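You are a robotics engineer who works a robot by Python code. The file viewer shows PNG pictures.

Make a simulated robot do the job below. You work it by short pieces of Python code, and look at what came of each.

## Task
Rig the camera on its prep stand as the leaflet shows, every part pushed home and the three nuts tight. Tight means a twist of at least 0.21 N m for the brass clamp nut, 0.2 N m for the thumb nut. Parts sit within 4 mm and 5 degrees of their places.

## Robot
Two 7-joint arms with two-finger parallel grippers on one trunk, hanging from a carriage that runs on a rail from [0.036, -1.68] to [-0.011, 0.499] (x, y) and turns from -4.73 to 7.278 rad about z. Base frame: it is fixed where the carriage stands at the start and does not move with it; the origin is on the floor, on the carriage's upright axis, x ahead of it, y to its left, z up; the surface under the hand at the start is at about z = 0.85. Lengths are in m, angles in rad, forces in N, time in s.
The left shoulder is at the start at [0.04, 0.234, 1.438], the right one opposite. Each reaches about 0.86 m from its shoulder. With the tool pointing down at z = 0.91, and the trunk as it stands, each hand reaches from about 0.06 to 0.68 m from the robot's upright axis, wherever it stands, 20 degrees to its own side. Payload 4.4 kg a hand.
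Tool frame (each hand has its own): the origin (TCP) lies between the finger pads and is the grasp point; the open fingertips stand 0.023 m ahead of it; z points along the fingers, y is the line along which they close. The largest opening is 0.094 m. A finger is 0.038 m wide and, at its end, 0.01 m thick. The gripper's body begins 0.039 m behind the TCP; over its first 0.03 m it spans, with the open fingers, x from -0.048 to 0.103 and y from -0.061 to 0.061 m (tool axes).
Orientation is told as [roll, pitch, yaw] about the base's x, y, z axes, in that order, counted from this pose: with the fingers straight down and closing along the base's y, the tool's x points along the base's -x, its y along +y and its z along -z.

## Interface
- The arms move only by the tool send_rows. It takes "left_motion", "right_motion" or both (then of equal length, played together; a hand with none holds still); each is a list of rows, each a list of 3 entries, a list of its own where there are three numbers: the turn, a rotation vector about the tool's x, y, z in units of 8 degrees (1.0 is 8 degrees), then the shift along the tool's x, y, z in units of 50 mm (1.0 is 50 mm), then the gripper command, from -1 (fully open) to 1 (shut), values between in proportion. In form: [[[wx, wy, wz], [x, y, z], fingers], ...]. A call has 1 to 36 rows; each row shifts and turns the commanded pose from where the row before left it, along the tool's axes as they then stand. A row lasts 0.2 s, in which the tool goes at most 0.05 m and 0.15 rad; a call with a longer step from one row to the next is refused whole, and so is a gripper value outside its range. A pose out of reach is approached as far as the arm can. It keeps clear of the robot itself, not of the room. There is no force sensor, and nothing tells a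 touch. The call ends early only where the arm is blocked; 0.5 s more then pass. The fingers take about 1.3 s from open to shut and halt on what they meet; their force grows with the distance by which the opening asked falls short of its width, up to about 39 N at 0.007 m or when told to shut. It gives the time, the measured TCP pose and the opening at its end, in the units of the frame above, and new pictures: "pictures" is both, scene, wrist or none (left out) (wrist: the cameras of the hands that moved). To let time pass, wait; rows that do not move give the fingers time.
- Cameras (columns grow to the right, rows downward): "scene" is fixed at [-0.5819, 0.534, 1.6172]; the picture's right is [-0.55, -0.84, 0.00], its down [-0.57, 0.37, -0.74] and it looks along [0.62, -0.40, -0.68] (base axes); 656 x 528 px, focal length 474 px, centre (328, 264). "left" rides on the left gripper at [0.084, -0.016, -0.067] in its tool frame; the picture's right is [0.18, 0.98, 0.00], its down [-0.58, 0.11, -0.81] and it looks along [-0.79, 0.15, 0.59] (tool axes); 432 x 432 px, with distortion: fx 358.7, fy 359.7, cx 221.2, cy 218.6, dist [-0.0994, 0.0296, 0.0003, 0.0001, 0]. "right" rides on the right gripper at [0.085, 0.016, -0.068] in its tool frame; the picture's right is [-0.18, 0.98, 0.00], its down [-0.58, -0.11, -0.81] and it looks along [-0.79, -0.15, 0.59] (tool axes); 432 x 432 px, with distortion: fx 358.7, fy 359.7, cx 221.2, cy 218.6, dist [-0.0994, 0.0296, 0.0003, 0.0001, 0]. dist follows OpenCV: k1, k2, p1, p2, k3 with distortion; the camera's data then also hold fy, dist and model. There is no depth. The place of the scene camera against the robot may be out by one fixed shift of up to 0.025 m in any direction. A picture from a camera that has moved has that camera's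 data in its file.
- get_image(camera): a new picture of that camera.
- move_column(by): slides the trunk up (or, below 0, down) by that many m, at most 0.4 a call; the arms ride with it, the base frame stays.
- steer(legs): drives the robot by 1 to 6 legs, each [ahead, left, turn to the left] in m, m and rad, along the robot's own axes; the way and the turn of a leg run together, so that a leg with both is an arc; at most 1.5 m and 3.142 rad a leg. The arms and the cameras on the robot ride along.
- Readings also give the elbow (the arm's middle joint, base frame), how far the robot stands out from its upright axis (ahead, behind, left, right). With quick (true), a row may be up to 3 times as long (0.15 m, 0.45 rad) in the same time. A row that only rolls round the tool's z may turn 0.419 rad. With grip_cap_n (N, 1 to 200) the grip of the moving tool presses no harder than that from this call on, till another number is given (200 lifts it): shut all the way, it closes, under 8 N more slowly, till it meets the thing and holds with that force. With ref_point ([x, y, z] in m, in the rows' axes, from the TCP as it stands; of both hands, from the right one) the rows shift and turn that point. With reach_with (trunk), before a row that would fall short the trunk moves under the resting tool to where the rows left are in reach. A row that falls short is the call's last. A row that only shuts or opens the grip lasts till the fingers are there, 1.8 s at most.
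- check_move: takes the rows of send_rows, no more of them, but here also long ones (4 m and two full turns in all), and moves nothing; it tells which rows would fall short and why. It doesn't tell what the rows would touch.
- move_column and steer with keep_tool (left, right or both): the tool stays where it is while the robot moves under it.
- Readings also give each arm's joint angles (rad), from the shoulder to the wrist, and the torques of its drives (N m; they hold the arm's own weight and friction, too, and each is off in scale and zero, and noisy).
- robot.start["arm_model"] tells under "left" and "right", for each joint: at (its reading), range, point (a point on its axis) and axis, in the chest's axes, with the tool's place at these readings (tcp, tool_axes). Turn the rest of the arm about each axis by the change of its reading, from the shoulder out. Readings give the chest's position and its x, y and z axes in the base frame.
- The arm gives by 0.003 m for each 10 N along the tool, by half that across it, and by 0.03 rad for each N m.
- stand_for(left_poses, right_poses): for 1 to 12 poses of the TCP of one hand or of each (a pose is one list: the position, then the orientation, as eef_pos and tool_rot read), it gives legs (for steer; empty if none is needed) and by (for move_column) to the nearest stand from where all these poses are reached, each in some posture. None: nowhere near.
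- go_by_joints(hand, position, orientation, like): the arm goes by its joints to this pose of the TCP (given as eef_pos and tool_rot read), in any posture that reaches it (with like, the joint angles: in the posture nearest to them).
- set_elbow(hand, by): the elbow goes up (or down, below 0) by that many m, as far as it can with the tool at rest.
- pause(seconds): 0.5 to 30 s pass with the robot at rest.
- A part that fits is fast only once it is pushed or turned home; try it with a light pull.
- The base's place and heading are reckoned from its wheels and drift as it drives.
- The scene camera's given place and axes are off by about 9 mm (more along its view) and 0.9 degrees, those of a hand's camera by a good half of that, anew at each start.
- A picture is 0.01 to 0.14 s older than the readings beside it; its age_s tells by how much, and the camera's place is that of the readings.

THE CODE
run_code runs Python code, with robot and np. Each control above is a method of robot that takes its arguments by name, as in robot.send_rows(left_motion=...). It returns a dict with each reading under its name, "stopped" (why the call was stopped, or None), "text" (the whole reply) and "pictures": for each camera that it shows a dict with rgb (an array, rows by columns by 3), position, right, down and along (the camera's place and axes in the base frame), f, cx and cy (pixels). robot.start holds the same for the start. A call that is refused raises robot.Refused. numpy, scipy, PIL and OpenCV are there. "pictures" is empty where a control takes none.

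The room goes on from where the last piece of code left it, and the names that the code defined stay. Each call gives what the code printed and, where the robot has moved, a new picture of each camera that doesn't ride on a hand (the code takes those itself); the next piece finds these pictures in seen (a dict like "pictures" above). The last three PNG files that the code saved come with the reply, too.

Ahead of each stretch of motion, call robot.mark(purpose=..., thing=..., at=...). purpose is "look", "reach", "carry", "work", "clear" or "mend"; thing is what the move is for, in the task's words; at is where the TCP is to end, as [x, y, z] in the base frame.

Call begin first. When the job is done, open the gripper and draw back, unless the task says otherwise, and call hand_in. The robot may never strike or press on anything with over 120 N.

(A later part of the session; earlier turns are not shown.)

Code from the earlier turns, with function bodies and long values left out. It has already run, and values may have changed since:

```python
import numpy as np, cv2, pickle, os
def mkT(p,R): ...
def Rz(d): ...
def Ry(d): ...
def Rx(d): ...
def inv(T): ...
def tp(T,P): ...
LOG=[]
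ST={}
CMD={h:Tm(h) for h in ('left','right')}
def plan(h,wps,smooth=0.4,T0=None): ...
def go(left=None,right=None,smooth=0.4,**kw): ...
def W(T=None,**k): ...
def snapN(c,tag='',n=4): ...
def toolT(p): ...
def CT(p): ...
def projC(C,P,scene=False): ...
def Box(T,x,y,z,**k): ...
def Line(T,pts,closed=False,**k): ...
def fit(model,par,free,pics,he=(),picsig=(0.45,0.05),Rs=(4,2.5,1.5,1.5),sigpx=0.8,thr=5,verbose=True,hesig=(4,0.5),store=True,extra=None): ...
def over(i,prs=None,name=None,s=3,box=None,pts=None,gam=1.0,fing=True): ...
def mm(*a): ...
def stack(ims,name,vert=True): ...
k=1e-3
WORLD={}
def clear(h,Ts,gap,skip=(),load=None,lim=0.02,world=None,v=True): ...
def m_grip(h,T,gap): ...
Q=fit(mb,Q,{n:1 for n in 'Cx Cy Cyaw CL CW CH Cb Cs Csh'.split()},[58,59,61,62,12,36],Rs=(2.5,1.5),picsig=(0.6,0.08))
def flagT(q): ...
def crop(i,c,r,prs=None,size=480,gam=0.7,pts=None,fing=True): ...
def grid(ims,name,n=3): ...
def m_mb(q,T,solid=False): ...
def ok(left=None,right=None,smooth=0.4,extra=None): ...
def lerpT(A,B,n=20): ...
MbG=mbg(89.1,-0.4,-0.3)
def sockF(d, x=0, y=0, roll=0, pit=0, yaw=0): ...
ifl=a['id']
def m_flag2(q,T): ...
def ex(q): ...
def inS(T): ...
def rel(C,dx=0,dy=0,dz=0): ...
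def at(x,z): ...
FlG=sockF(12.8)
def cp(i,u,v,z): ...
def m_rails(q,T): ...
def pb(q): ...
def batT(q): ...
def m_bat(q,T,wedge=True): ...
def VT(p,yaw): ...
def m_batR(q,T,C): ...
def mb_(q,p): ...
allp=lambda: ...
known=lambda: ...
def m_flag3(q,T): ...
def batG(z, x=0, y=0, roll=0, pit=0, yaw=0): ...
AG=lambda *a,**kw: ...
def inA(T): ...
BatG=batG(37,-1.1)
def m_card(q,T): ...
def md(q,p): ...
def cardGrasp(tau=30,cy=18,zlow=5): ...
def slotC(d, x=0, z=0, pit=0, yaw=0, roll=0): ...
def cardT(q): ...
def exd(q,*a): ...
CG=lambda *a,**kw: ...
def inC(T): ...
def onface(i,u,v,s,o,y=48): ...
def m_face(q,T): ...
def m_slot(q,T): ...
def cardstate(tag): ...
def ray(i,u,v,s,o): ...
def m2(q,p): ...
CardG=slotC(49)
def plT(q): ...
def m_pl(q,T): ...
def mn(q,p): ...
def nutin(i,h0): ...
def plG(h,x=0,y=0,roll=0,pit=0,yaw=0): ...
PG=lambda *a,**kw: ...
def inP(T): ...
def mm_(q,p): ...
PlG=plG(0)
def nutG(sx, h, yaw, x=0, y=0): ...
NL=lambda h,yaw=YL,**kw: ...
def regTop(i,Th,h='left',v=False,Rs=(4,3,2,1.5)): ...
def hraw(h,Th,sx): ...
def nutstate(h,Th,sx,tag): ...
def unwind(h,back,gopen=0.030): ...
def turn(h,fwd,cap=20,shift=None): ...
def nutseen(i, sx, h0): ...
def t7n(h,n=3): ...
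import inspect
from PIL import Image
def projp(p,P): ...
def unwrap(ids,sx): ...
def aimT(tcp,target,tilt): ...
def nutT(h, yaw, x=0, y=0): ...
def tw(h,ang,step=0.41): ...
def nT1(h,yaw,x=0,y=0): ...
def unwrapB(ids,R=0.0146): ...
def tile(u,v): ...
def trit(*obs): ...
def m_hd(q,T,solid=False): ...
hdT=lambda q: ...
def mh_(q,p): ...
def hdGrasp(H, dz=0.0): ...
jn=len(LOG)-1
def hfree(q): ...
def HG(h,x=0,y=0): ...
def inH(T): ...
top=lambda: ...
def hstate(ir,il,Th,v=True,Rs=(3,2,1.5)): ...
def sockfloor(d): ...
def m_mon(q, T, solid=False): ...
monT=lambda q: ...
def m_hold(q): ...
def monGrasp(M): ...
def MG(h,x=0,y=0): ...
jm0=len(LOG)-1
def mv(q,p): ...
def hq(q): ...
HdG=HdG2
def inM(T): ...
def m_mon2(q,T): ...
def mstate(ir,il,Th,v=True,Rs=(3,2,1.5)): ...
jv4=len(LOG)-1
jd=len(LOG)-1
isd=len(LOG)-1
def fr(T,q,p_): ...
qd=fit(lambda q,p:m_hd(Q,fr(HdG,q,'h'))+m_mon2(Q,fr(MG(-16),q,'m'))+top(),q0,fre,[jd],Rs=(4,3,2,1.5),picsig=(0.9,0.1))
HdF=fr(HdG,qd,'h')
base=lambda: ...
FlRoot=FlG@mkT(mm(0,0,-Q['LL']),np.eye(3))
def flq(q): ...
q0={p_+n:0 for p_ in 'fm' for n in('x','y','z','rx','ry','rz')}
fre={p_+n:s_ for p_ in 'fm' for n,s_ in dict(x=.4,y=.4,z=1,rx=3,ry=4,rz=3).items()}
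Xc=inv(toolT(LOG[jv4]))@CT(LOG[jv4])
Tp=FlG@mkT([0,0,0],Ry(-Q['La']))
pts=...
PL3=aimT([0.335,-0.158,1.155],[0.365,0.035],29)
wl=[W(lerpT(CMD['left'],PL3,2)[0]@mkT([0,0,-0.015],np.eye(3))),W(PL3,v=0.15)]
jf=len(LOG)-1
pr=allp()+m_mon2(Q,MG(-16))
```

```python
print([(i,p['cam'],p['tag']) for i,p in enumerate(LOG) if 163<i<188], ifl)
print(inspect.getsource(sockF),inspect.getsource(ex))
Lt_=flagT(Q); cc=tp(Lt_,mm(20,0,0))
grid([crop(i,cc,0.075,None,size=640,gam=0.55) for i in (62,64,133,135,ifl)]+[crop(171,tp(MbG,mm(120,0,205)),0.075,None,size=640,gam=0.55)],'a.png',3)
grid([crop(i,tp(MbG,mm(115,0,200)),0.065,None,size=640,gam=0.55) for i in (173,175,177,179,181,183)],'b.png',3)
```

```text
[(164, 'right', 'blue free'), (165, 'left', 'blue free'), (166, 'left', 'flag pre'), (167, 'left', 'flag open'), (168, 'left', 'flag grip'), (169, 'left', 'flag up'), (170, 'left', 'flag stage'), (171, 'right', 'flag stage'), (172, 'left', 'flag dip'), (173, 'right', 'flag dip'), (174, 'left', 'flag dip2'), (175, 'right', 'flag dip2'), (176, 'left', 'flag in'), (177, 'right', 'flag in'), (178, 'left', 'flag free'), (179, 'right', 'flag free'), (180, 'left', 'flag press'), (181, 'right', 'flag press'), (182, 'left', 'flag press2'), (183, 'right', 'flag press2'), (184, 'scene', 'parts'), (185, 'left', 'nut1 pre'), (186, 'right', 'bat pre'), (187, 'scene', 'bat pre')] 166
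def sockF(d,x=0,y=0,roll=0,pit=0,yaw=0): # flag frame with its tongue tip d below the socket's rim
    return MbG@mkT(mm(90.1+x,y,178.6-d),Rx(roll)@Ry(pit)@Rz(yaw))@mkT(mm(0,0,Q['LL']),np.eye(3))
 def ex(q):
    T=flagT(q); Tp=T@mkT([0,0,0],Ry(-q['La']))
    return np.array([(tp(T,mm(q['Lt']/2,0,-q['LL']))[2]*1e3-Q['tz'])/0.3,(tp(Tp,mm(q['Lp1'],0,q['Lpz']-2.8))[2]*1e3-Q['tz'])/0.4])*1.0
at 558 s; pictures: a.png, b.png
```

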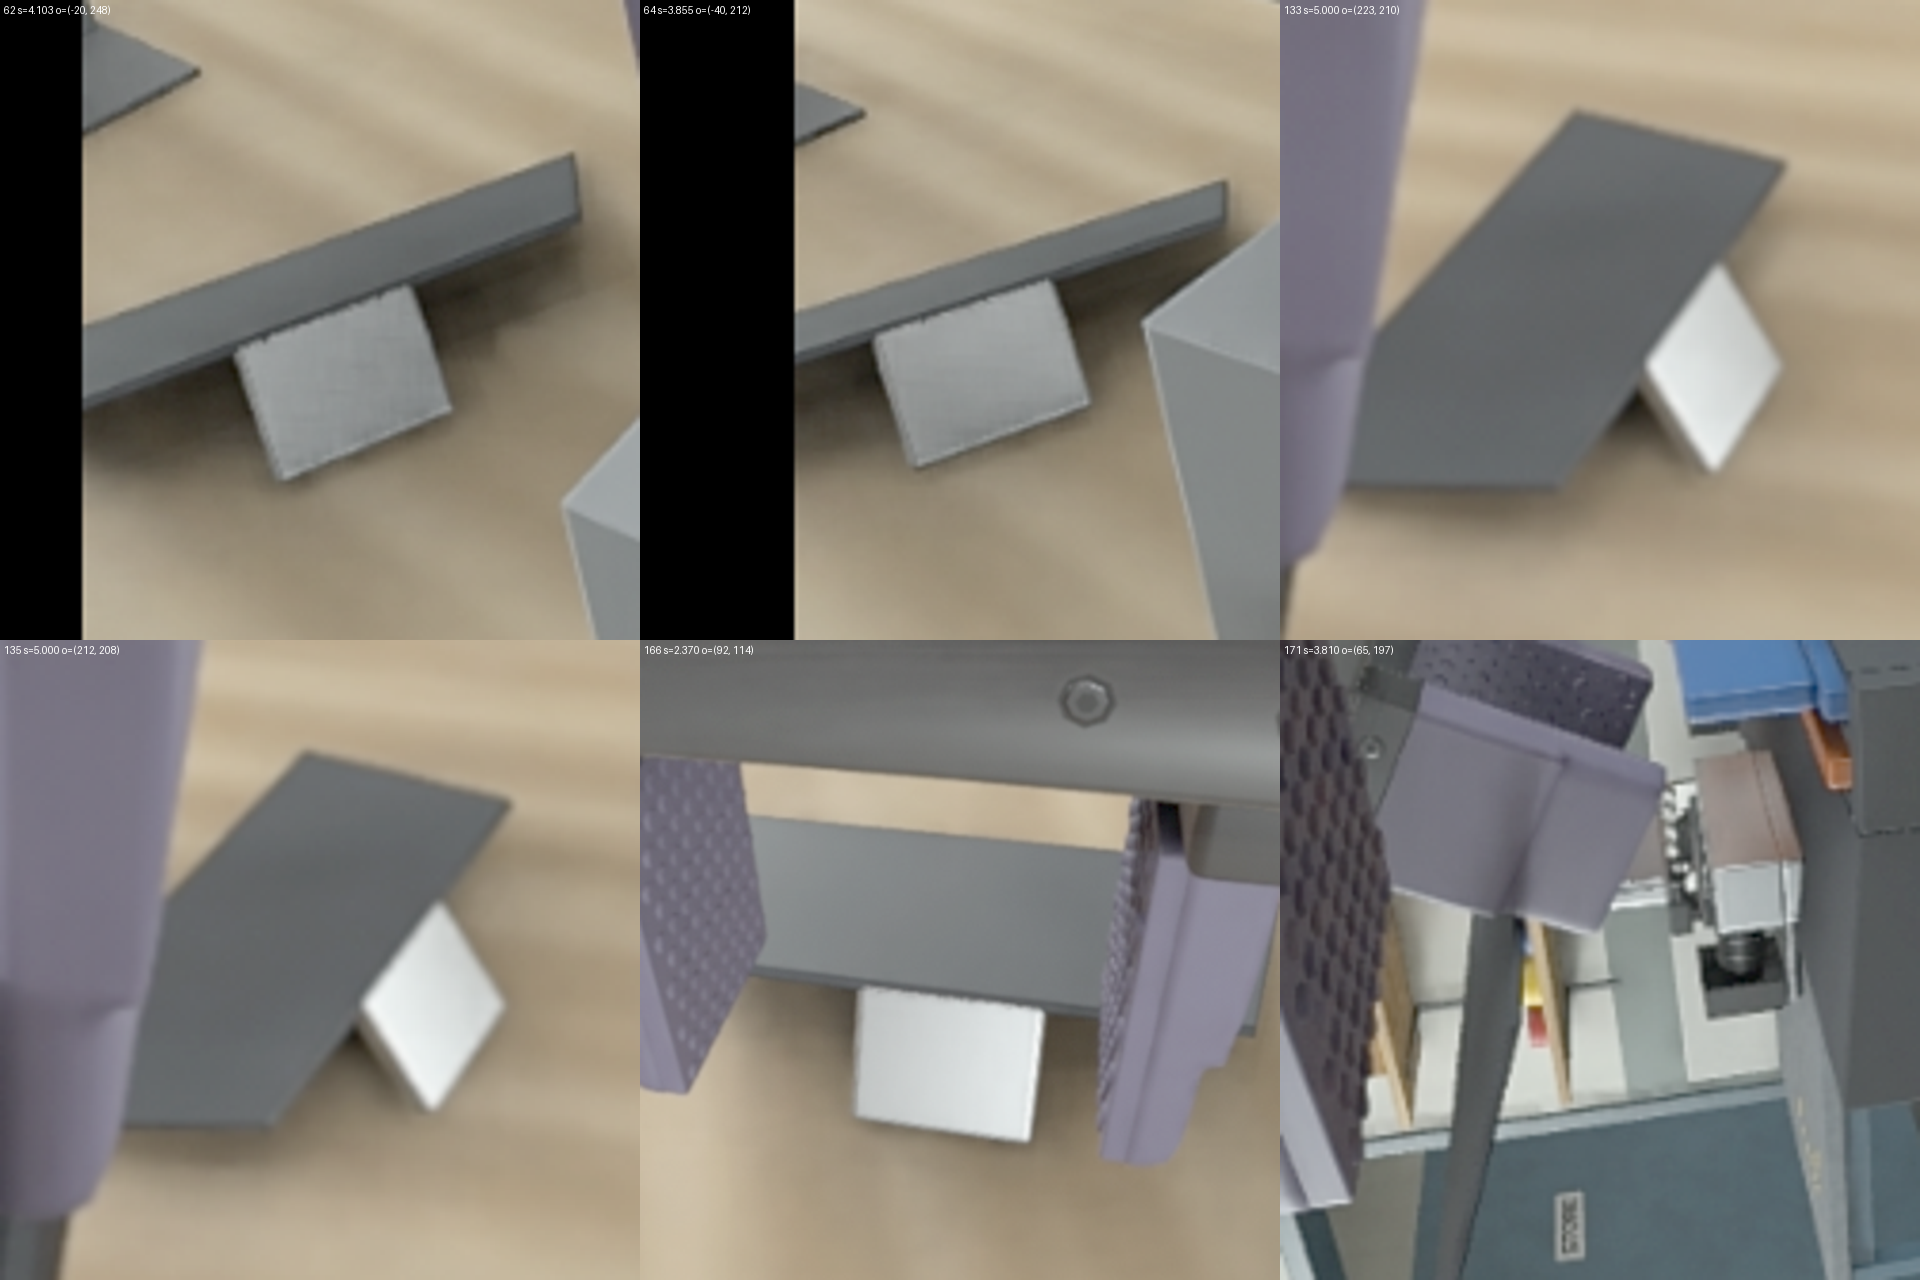

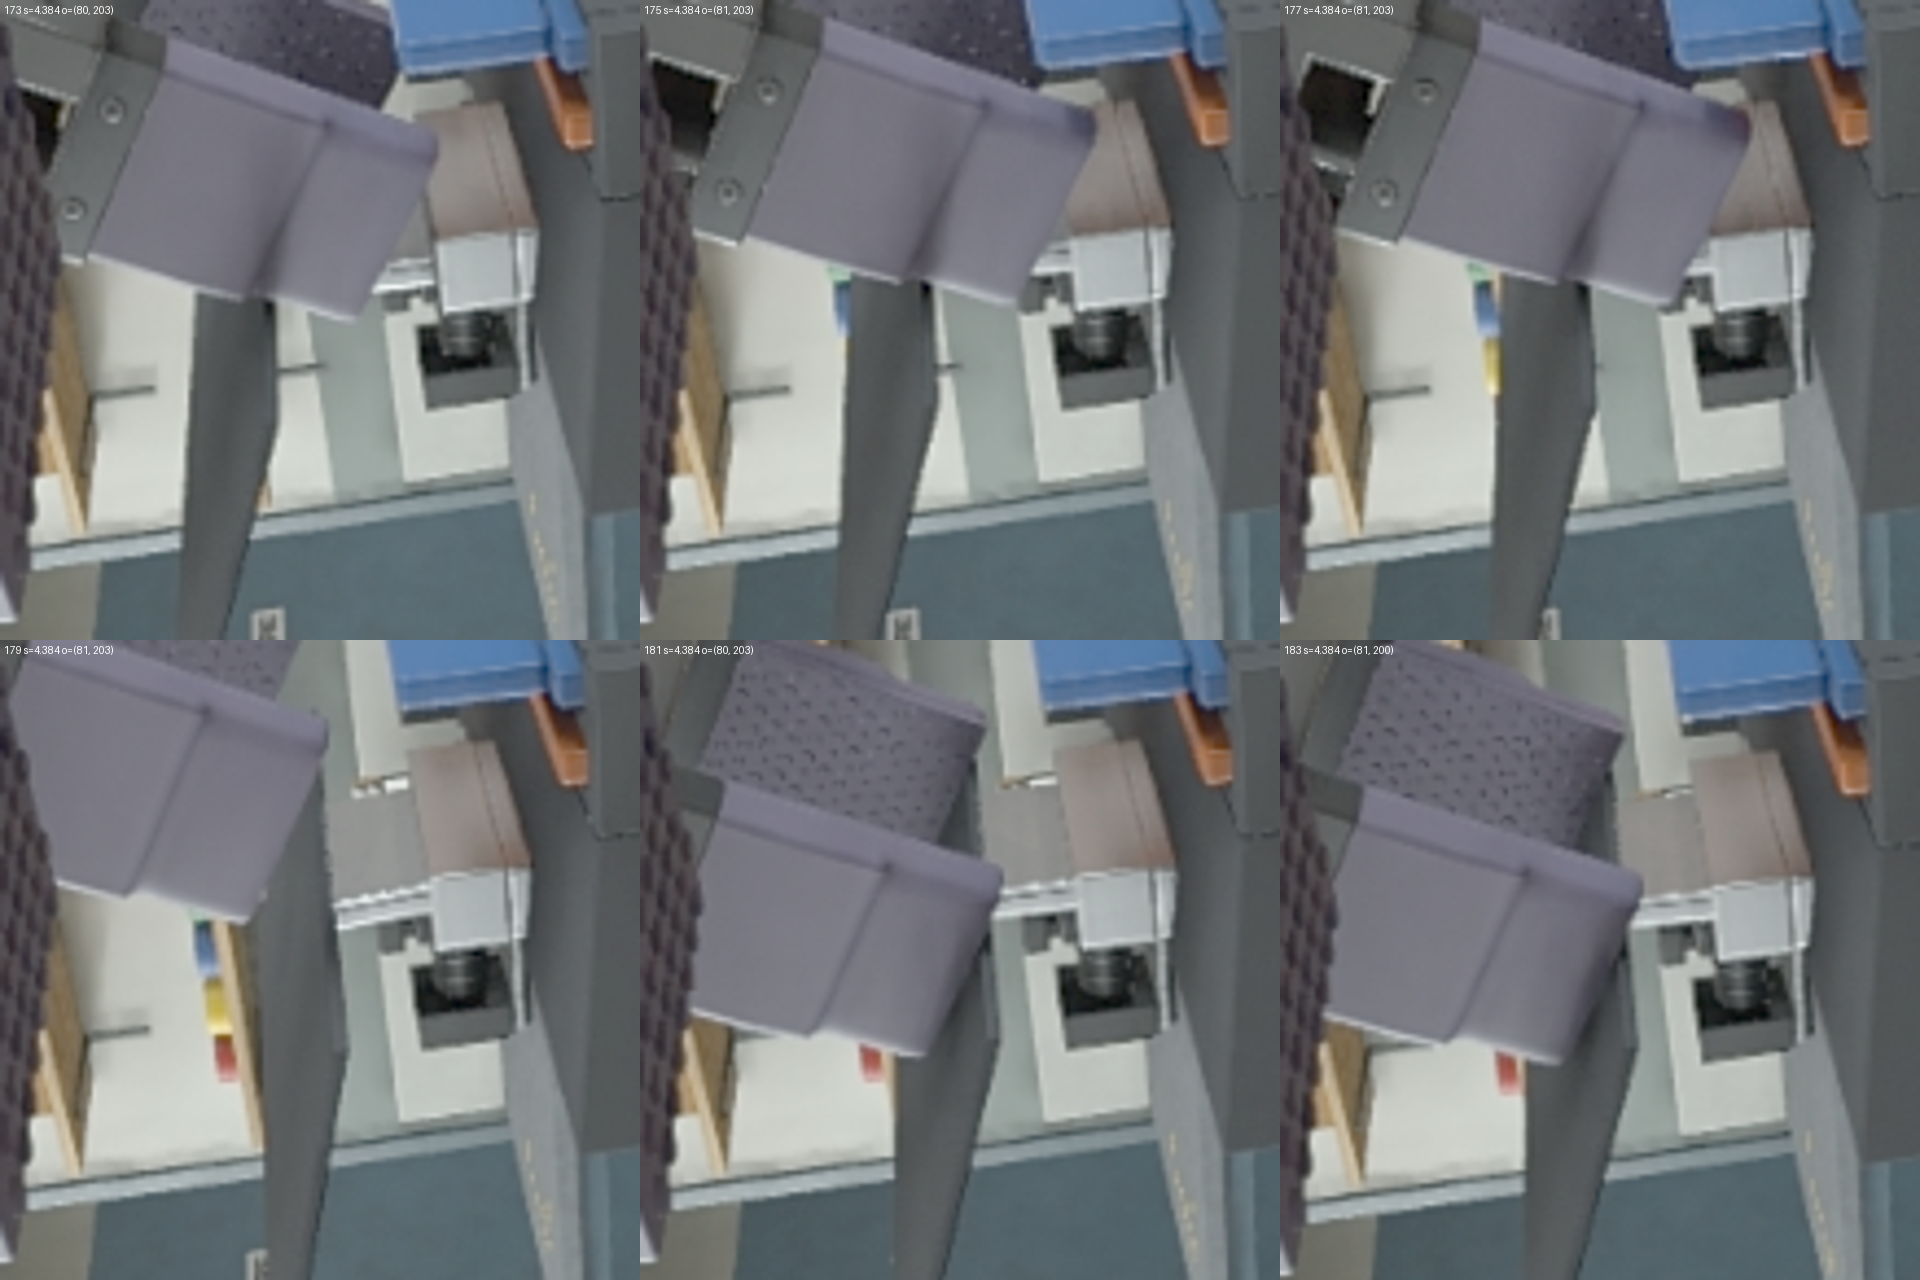

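```python
def plate_sil(q,T,C):
    """edges of the flag's plate that are silhouettes seen from C"""
    Tp=T@mkT([0,0,0],Ry(-q['La'])); c=tp(inv(Tp),C)*1e3
    V=np.array([[q['Lp0'],-q['Lw0']],[q['Lp1'],-q['Lw1']],[q['Lp1'],q['Lw1']],[q['Lp0'],q['Lw0']]]); zt=q['Lpz']; zb=zt-q['Lth']; o=[]
    up=c[2]>zt
    for a_,b_ in zip(V,np.roll(V,-1,0)):
        d_=b_-a_; n_=np.array([d_[1],-d_[0]]); facing=n_@(c[:2]-a_)>0
        z=(zb if facing else zt) if up else (zt if facing else zb)
        o.append(Line(Tp,[mm(*a_,z),mm(*b_,z)]))
    return o
def tongue(q,T): return [Box(T,(-q['Lt']/2*k,q['Lt']/2*k),(-q['Lw']/2*k,q['Lw']/2*k),(-q['LL']*k,-3*k),skip=('+z',))]
def sF(q,s): return MbG@mkT(mm(90.1+q['x'+s],q['y'+s],178.6-q['d'+s]),Rx(q['r'+s])@Ry(q['p'+s])@Rz(q['w'+s]))@mkT(mm(0,0,q['LL']),np.eye(3))
def mfl(q,p):
    i=p['id']; C=CT(LOG[i])[:3,3]
    if i in (62,64,133,135,166): T=flagT(q); return plate_sil(q,T,C)+tongue(q,T)
    T=sF(q,'N'); return plate_sil(q,T,C)+m_mb(Q,MbG)+(base() if i==isd else [])
def exf(q,*a):
    T=flagT(q); Tp=T@mkT([0,0,0],Ry(-q['La']))
    return np.array([(tp(T,mm(q['Lt']/2,0,-q['LL']))[2]*1e3-Q['tz'])/0.3,(tp(Tp,mm(q['Lp1'],0,q['Lpz']-q['Lth']))[2]*1e3-Q['tz'])/0.3])
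qf={n:Q[n] for n in ('Lx','Ly','Lz','Lyaw','Lpit','La','Lt','Lw','LL','Lp0','Lp1','Lw0','Lw1','Lpz')}; qf.update(Lth=2.5,xN=0,yN=0,dN=13,rN=0,pN=6,wN=0)
ff_=dict(Lx=2,Ly=2,Lz=2,Lyaw=1,Lpit=4,La=4,Lt=0.4,Lw=1,LL=2,Lp0=2,Lp1=2,Lw0=1,Lw1=1,Lpz=0.01,Lth=0.8,xN=0.6,yN=0.6,dN=2,rN=2,pN=5,wN=1.5)
qf=fit(mfl,qf,ff_,[62,64,133,135,166,jf,isd],Rs=(5,3.5,2.5,1.5,1.5),extra=exf,picsig=(0.7,0.08),store=False)
pp=lambda i:mfl(qf,LOG[i])
stack([over(jf,pp(jf)+tongue(qf,sF(qf,'N')),False,6,(150,165,310,325),gam=0.7),crop(isd,tp(MbG,mm(115,0,205)),0.1,pp(isd),size=960)],'a.png',False)
grid([crop(i,cc,0.075,pp(i),size=640,gam=0.55) for i in (62,133,166)],'b.png',3)
```

```text
Lx=321.69(0.57) Ly=-169.20(0.46) Lz=874.09(0.47) Lyaw=-24.30(0.18) Lpit=42.67(1.04) La=20.94(1.09) Lt=5.41(0.32) Lw=39.32(0.18) LL=30.61(0.41) Lp0=-3.33(0.59) Lp1=66.22(0.67) Lw0=61.51(0.52) Lw1=79.08(0.57) Lpz=2.20(0.01) Lth=1.95(0.39) xN=0.33(0.44) yN=-0.21(0.51) dN=13.29(0.38) rN=0.22(0.20) pN=4.49(1.11) wN=0.16(0.45)
 pic 62 n 138 med 0.19 dpose mm [-0.06 -0.22 -0.13] deg [-0.    0.01 -0.01]
 pic 64 n 131 med 0.39 dpose mm [0.21 0.25 0.08] deg [-0.   -0.01  0.02]
 pic 133 n 124 med 0.18 dpose mm [-0.53  0.13  0.14] deg [-0.01  0.04 -0.02]
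 pic 135 n 120 med 0.16 dpose mm [-0.02  0.    0.17] deg [-0.02  0.01 -0.  ]
 pic 166 n 63 med 0.14 dpose mm [ 0.45 -0.15  0.25] deg [ 0.   -0.01 -0.01]
 pic 311 n 339 med 0.42 dpose mm [0.02 0.71 1.06] deg [ 0.02 -0.01 -0.03]
 pic 310 n 2732 med 0.35 dpose mm [0.28 0.42 1.26] deg [-0.03  0.08  0.02]
at 558 s; pictures: a.png, b.png
```

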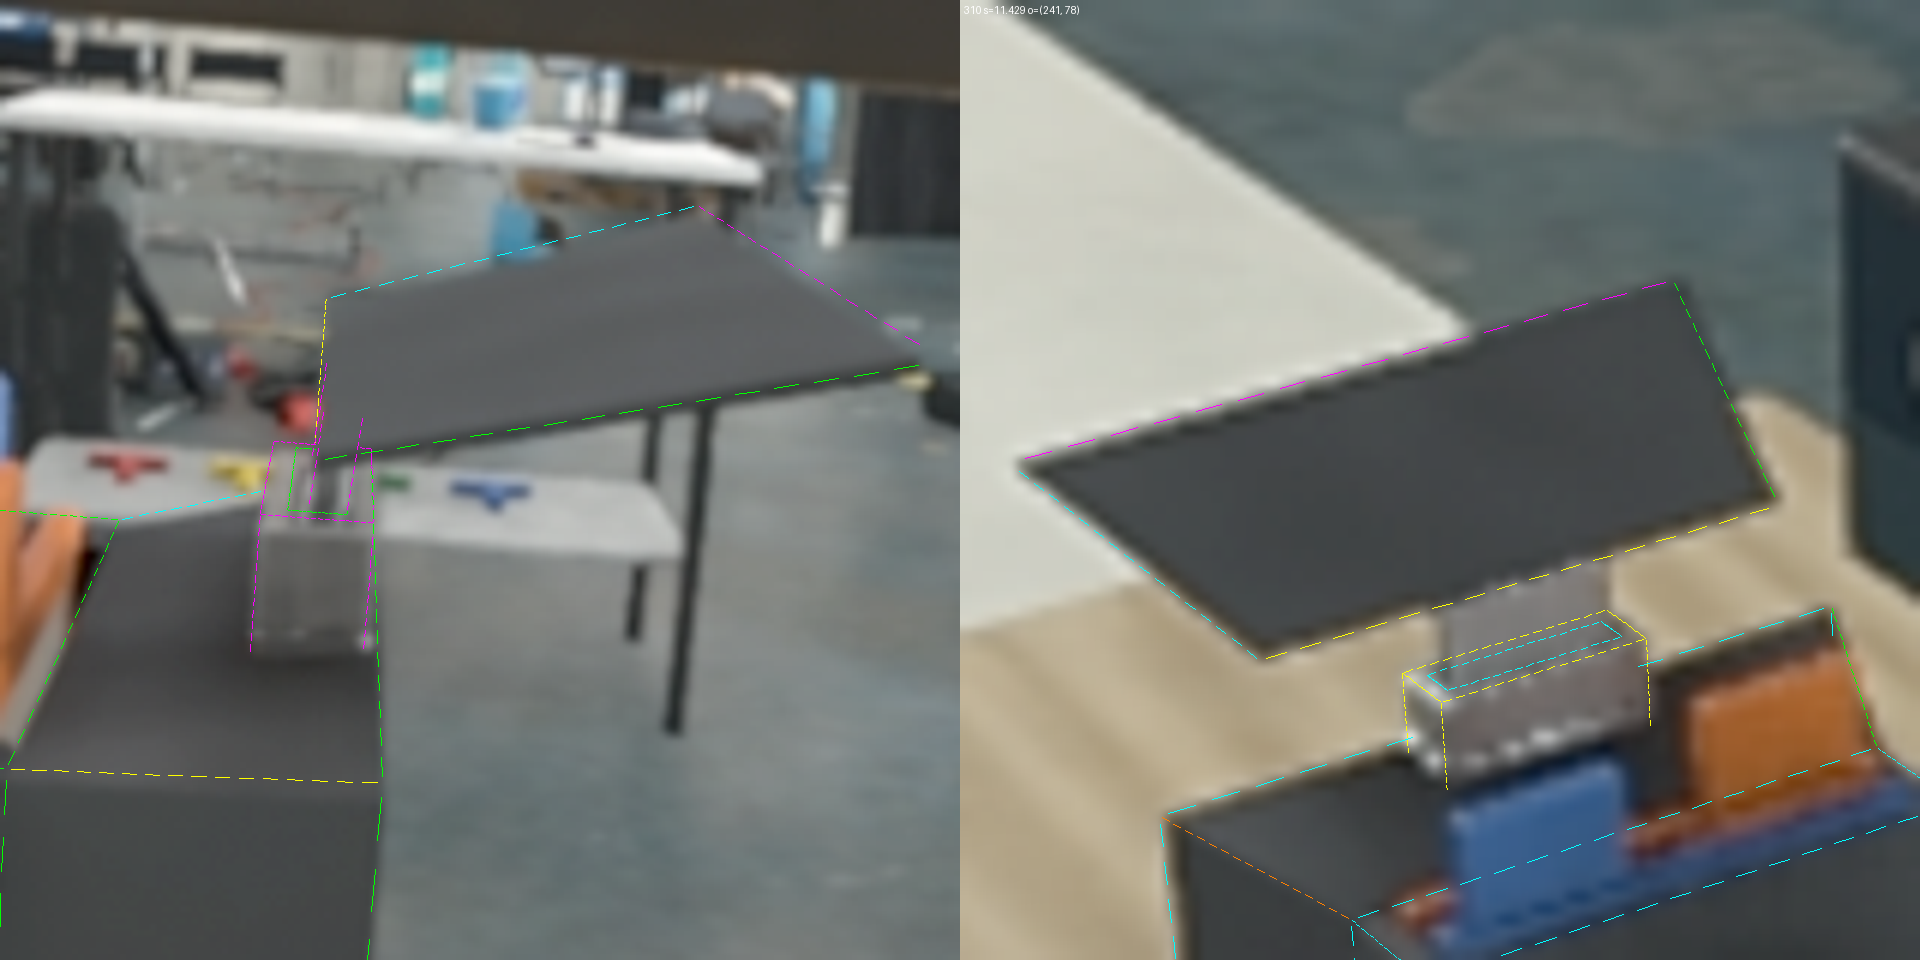

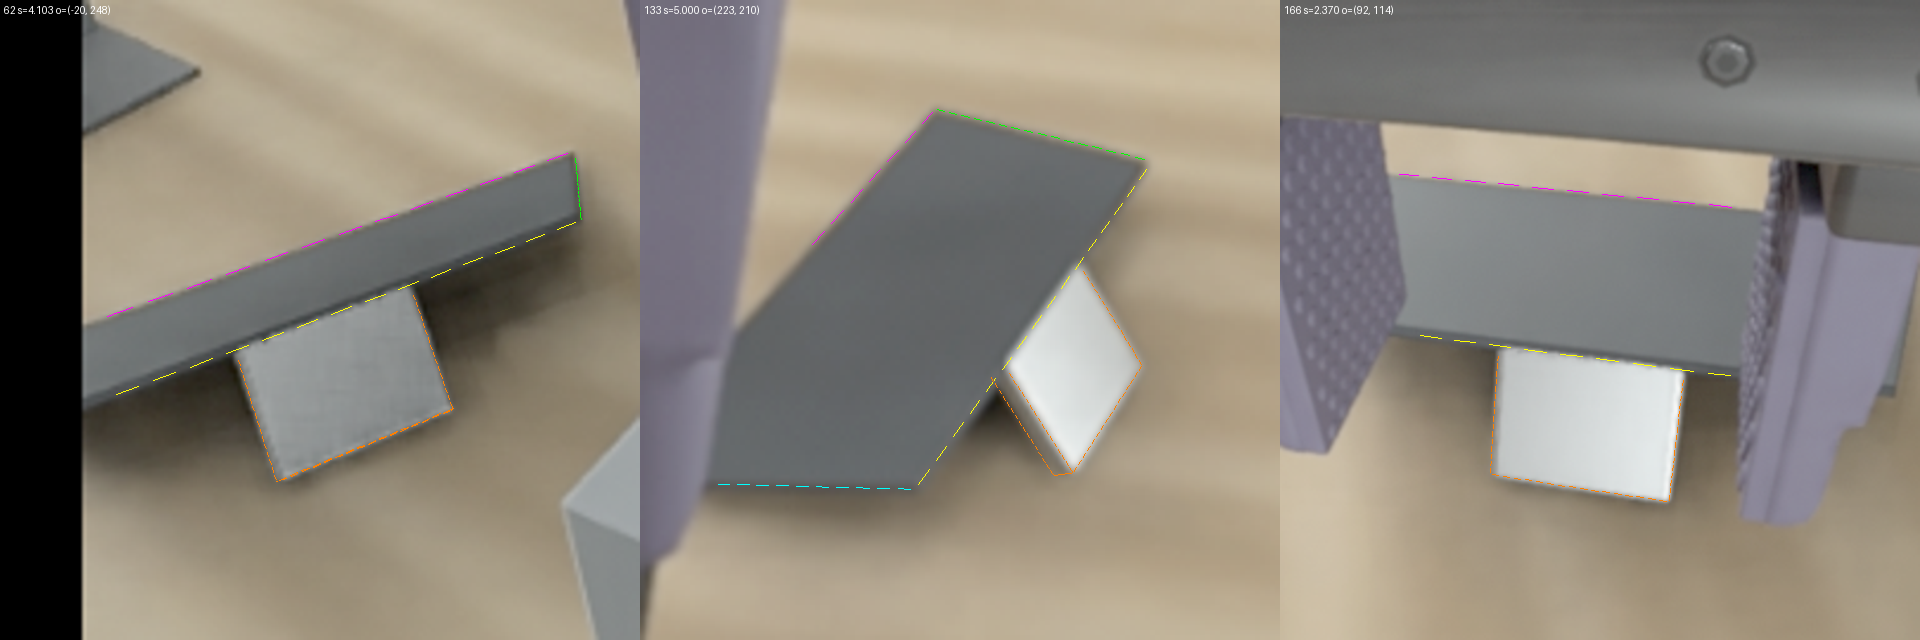

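```python
S={171:('A',170,-9.5,0),173:('B',172,0,0),179:('C',178,10,7),181:('D',180,12.5,3),183:('E',182,12.8,3)}
def mfl2(q,p):
    i=p['id']
    if i not in S: return mfl(q,p)
    s,il,_,_=S[i]; C=CT(LOG[i])[:3,3]; T=sF(q,s); Mb=MbG@mkT(mm(0,0,0),np.eye(3))
    sk=Box(MbG,(0.0901-q['to']/2*k,0.0901+q['to']/2*k),(-q['wo']/2*k,q['wo']/2*k),(q['sb']*k,q['st']*k))
    return plate_sil(q,T,C)+tongue(q,T)+[sk]+m_mb(Q,MbG)[:2]+m_mb(Q,MbG)[3:-6]+[dict(x,occ=True) for x in m_grip('left',toolT(LOG[il]),LOG[il]['gap'])]
q2=dict(qf,to=16,wo=49.4,sb=161.5,st=178); f2=dict(ff_,to=.5,wo=.5,sb=1,st=1)
for i,(s,il,d_,p_) in S.items():
    q2.update({'x'+s:0,'y'+s:0,'d'+s:d_,'r'+s:0,'p'+s:p_,'w'+s:0}); f2.update({'x'+s:1.5 if s in 'AB' else 0.6,'y'+s:0.6,'d'+s:2,'r'+s:0.7,'p'+s:4,'w'+s:0.7})
q2=fit(mfl2,q2,f2,[62,64,133,135,166,jf,isd]+list(S),Rs=(4,3,2.5,1.5,1.5),extra=exf,picsig=(0.7,0.08),store=False)
grid([crop(i,tp(MbG,mm(115,0,200)),0.065,mfl2(q2,LOG[i]),size=640,gam=0.55) for i in S],'b.png',3)
```

```text
Lx=321.34(0.49) Ly=-169.01(0.43) Lz=874.15(0.35) Lyaw=-24.28(0.18) Lpit=42.04(0.68) La=20.42(0.69) Lt=5.09(0.20) Lw=39.28(0.17) LL=30.41(0.32) Lp0=-2.77(0.44) Lp1=66.52(0.55) Lw0=61.36(0.46) Lw1=79.31(0.57) Lpz=2.20(0.01) Lth=2.11(0.28) xN=0.41(0.41) yN=-0.40(0.50) dN=13.24(0.36) rN=0.15(0.19) pN=3.81(0.76) wN=0.04(0.41) to=16.20(0.23) wo=49.38(0.32) sb=159.02(0.14) st=177.40(0.13) xA=-0.48(0.55) yA=-0.09(0.58) dA=-8.78(0.37) rA=-0.04(0.26) pA=-0.44(0.73) wA=0.06(0.67) xB=0.88(0.57) yB=0.12(0.58) dB=1.14(0.38) rB=-0.09(0.25) pB=-1.00(0.73) wB=-0.13(0.67) xC=-0.36(0.41) yC=-0.23(0.53) dC=13.11(0.31) rC=-0.39(0.22) pC=4.12(0.72) wC=0.11(0.53) xD=-0.26(0.41) yD=-0.16(0.53) dD=14.74(0.33) rD=-0.07(0.25) pD=0.22(0.73) wD=0.11(0.54) xE=-0.11(0.42) yE=-0.08(0.53) dE=14.74(0.31) rE=0.07(0.24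) pE=-0.92(0.73) wE=0.09(0.56)
 pic 62 n 138 med 0.17 dpose mm [-0.06 -0.2  -0.18] deg [-0.    0.01 -0.01]
 pic 64 n 131 med 0.29 dpose mm [0.18 0.29 0.03] deg [-0.   -0.01  0.02]
 pic 133 n 124 med 0.13 dpose mm [-0.56  0.08  0.12] deg [-0.01  0.04 -0.02]
 pic 135 n 120 med 0.11 dpose mm [-0.04 -0.04  0.14] deg [-0.02  0.01 -0.  ]
 pic 166 n 63 med 0.13 dpose mm [ 0.53 -0.13  0.17] deg [ 0.   -0.01 -0.01]
 pic 311 n 337 med 0.42 dpose mm [0.05 0.66 1.07] deg [ 0.02 -0.   -0.04]
 pic 310 n 2734 med 0.35 dpose mm [0.15 0.59 1.13] deg [-0.04  0.07  0.02]
 pic 171 n 344 med 0.3 dpose mm [-0.48  0.61 -0.91] deg [0.01 0.01 0.02]
 pic 173 n 298 med 0.23 dpose mm [-0.84  0.1  -0.09] deg [ 0.02 -0.01 -0.04]
 pic 179 n 327 med 0.27 dpose mm [-0.67  0.55 -0.61] deg [0.01 0.02 0.01]
 pic 181 n 310 med 0.29 dpose mm [-0.64  0.67 -0.23] deg [ 0.   -0.    0.01]
 pic 183 n 314 med 0.28 dpose mm [-1.66 -0.31 -0.77] deg [ 0.01  0.03 -0.03]
at 558 s; pictures: b.png
```

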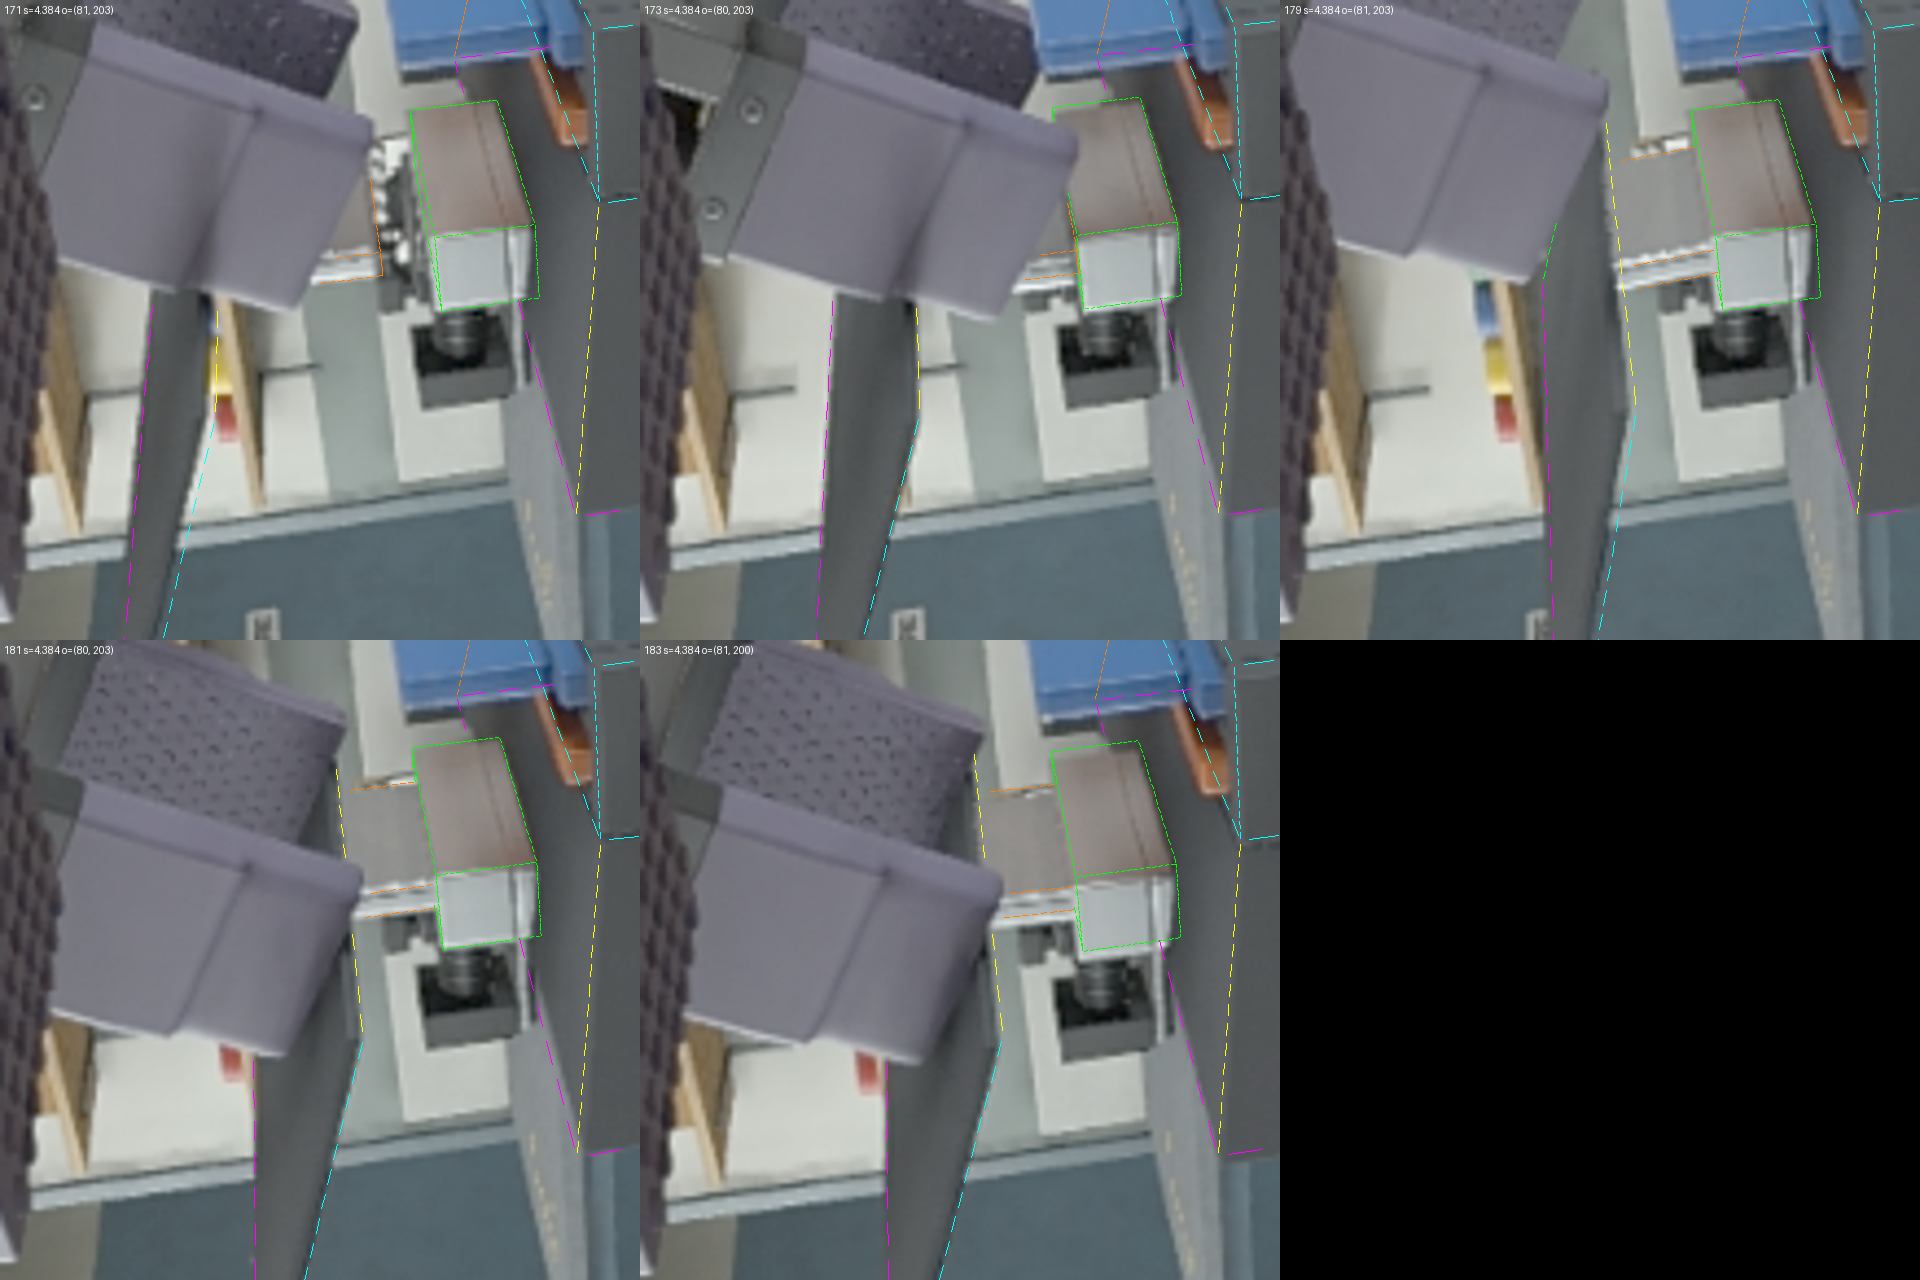

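```python
def mfl3(q,p):
    i=p['id']; C=CT(LOG[i])[:3,3]; T=sF(q,'N')
    sk=Box(MbG,(0.0901-q['to']/2*k,0.0901+q['to']/2*k),(-q['wo']/2*k,q['wo']/2*k),(q['sb']*k,q['st']*k))
    return plate_sil(q,T,C)+[sk]+m_mb(Q,MbG)[:2]+m_mb(Q,MbG)[3:]
q3=fit(mfl3,q2,dict(xN=.4,yN=.4,dN=2,rN=1,pN=3,wN=1),[jf],Rs=(3,2.5,1.5,1.5),picsig=(1.5,0.1))
I=over(jf,mfl3(q3,LOG[jf]),False,14,(170,205,240,295),gam=0.7); J=over(jf,[],False,14,(170,205,240,295),gam=0.7)
stack([I,J],'a.png',False)
```

```text
xN=0.35(0.30) yN=-0.39(0.40) dN=13.44(0.41) rN=0.12(0.22) pN=3.68(0.40) wN=-0.06(0.44)
 pic 311 n 348 med 0.4 dpose mm [-0.14  1.27  0.98] deg [-0.02 -0.02 -0.04]
at 558 s; pictures: a.png
```

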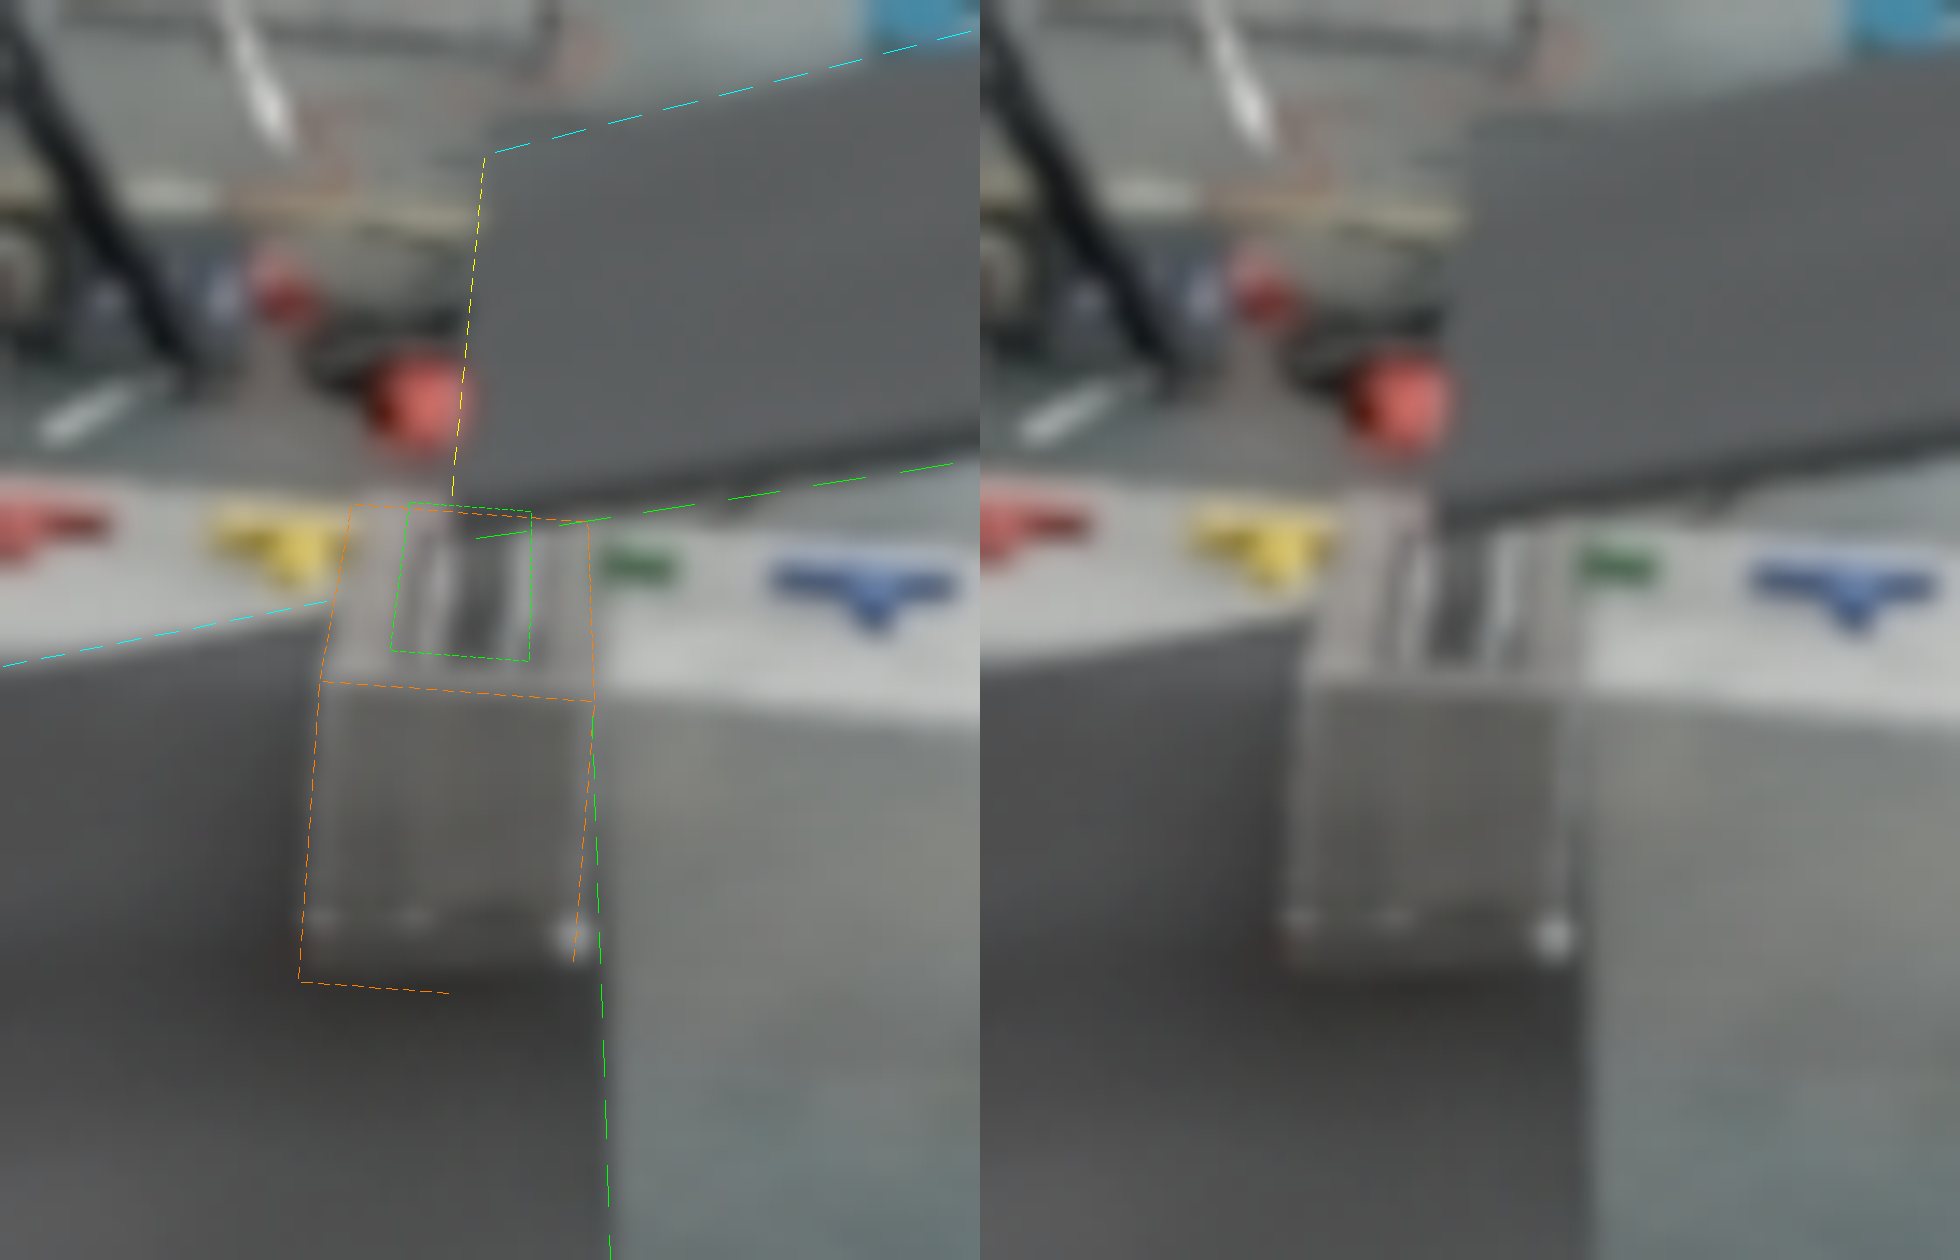

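```python
sc=snapN('scene','final',10); isf=len(LOG)-1
def mlast(q,p):
    C=CT(LOG[p['id']])[:3,3]; B=fr(BatG,q,'b')
    return known()+m_pl(Q,PlG)+m_hd(Q,HdF)+m_batR(Q,B,C)+[dict(m_bat(Q,B@mkT(mm(0,0,1.5),np.eye(3)))[0],occ=True,lo=m_bat(Q,B)[0]['lo']+0.002,hi=m_bat(Q,B)[0]['hi']-0.004)]+m_card(Q,fr(CardG,q,'c'))+m_mon2(Q,fr(MG(-16),q,'m'))
q0={p_+n:0 for p_ in 'bcm' for n in('x','y','z','rx','ry','rz')}
fre={p_+n:s_ for p_ in 'bcm' for n,s_ in dict(x=1,y=1,z=1.5,rx=2,ry=2,rz=2).items()}
ql=fit(mlast,q0,fre,[isf,jd,jm0,jn],Rs=(3,2,1.5,1.2),picsig=(0.9,0.1),store=False) if False else fit(mlast,q0,fre,[isf,jd],Rs=(3,2,1.5,1.2),picsig=(0.9,0.1),store=False)
A=Image.fromarray(robot.start['pictures']['scene']['rgb'].astype(np.uint8)).resize((984,792),Image.LANCZOS); B=Image.fromarray(LOG[isf]['rgb'].astype(np.uint8)).resize((984,792),Image.LANCZOS)
stack([A,B],'a.png',False)
clear('left',[CMD['left']],0.09,lim=0.15); clear('right',[CMD['right']],0.046,lim=0.15); print(ST['left_finger_gap'],ST['right_finger_gap'])
```

```text
bx=-0.11(0.64) by=1.22(0.52) bz=-0.41(0.48) brx=-0.80(0.69) bry=-1.27(0.79) brz=-0.79(1.28) cx=-0.09(0.94) cy=0.08(0.89) cz=-0.28(1.33) crx=-0.33(1.01) cry=-0.08(1.63) crz=0.29(1.18) mx=1.45(0.39) my=-0.37(0.73) mz=0.12(0.24) mrx=-0.37(0.57) mry=-0.42(0.29) mrz=-1.26(0.39)
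 pic 312 n 2059 med 0.3 dpose mm [0.27 1.29 0.83] deg [-0.08  0.07 -0.  ]
 pic 309 n 748 med 0.34 dpose mm [ 0.78  0.88 -0.41] deg [-0.07  0.05  0.15]
  clear: tip-/flag 95.5, tip+/flag 98.4, tip+/matte 99.1, fin-/flag 106.7, tip+/orange 109.8, tip-/matte 113.3, fin+/flag 113.4, tip+/blue 115.1, fin+/matte 119.0
  clear: cam/monitor 88.5, tip-/handle 112.6, brk/monitor 120.1, tip+/handle 122.1, tip-/monitor 129.1, fin-/monitor 131.1, fin-/handle 132.1, tip+/monitor 135.1, fin+/monitor 137.1
0.0907 0.0461
at 558 s; pictures: a.png
```

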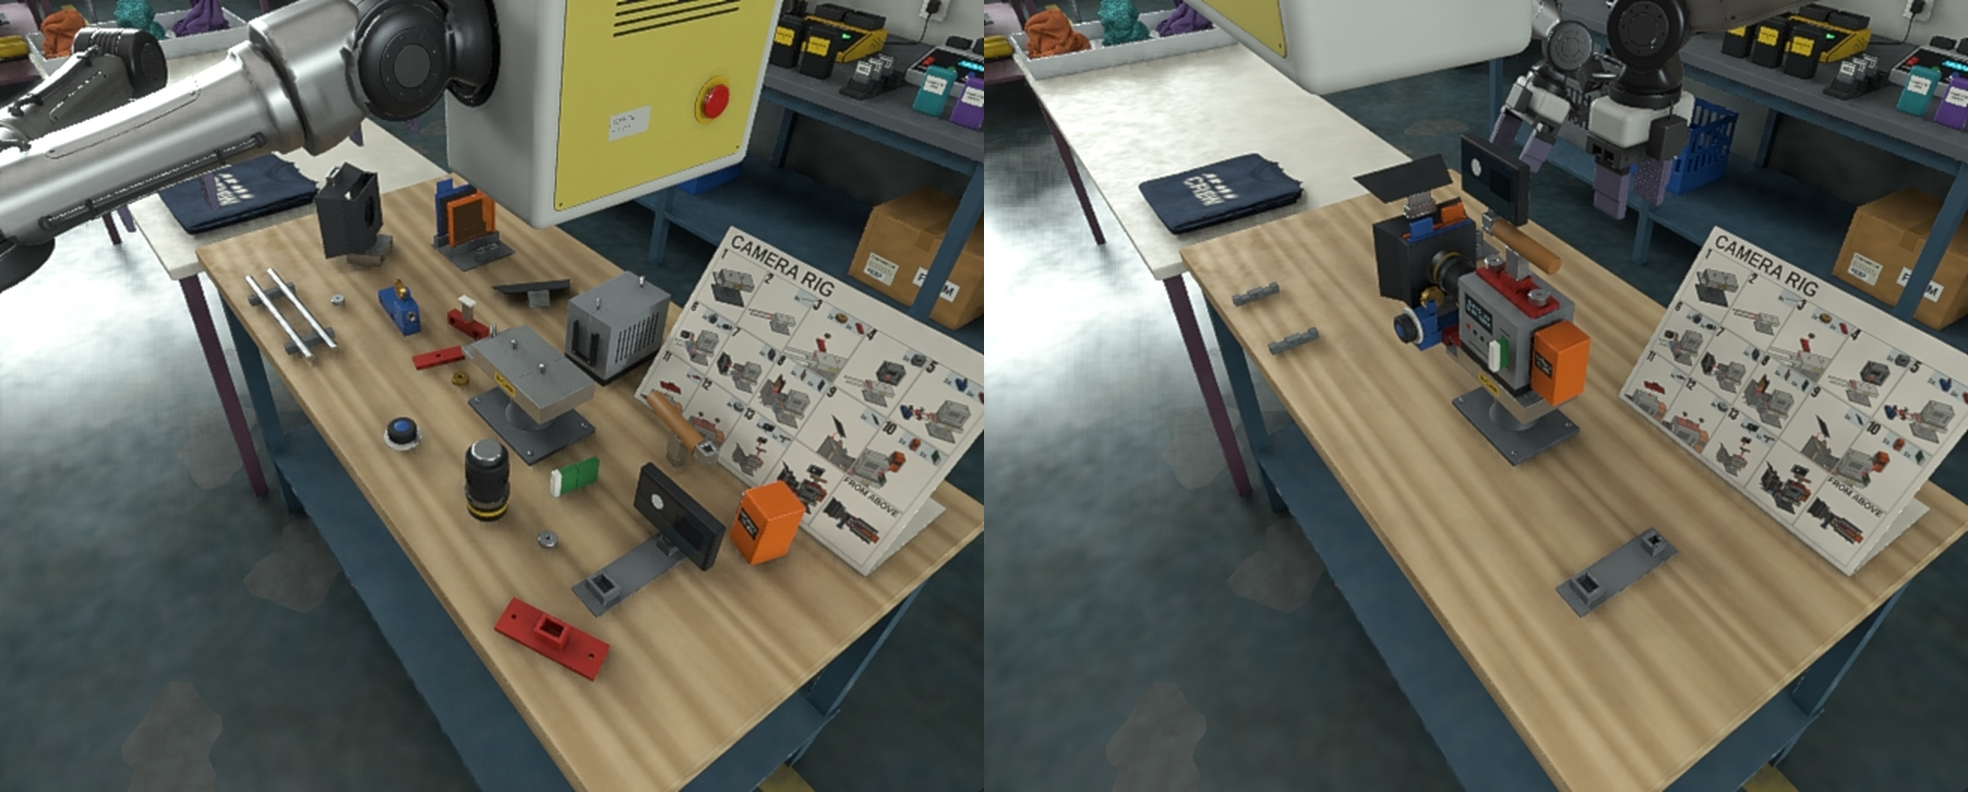

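Request:
hand_in()

```text
Handed in.
```

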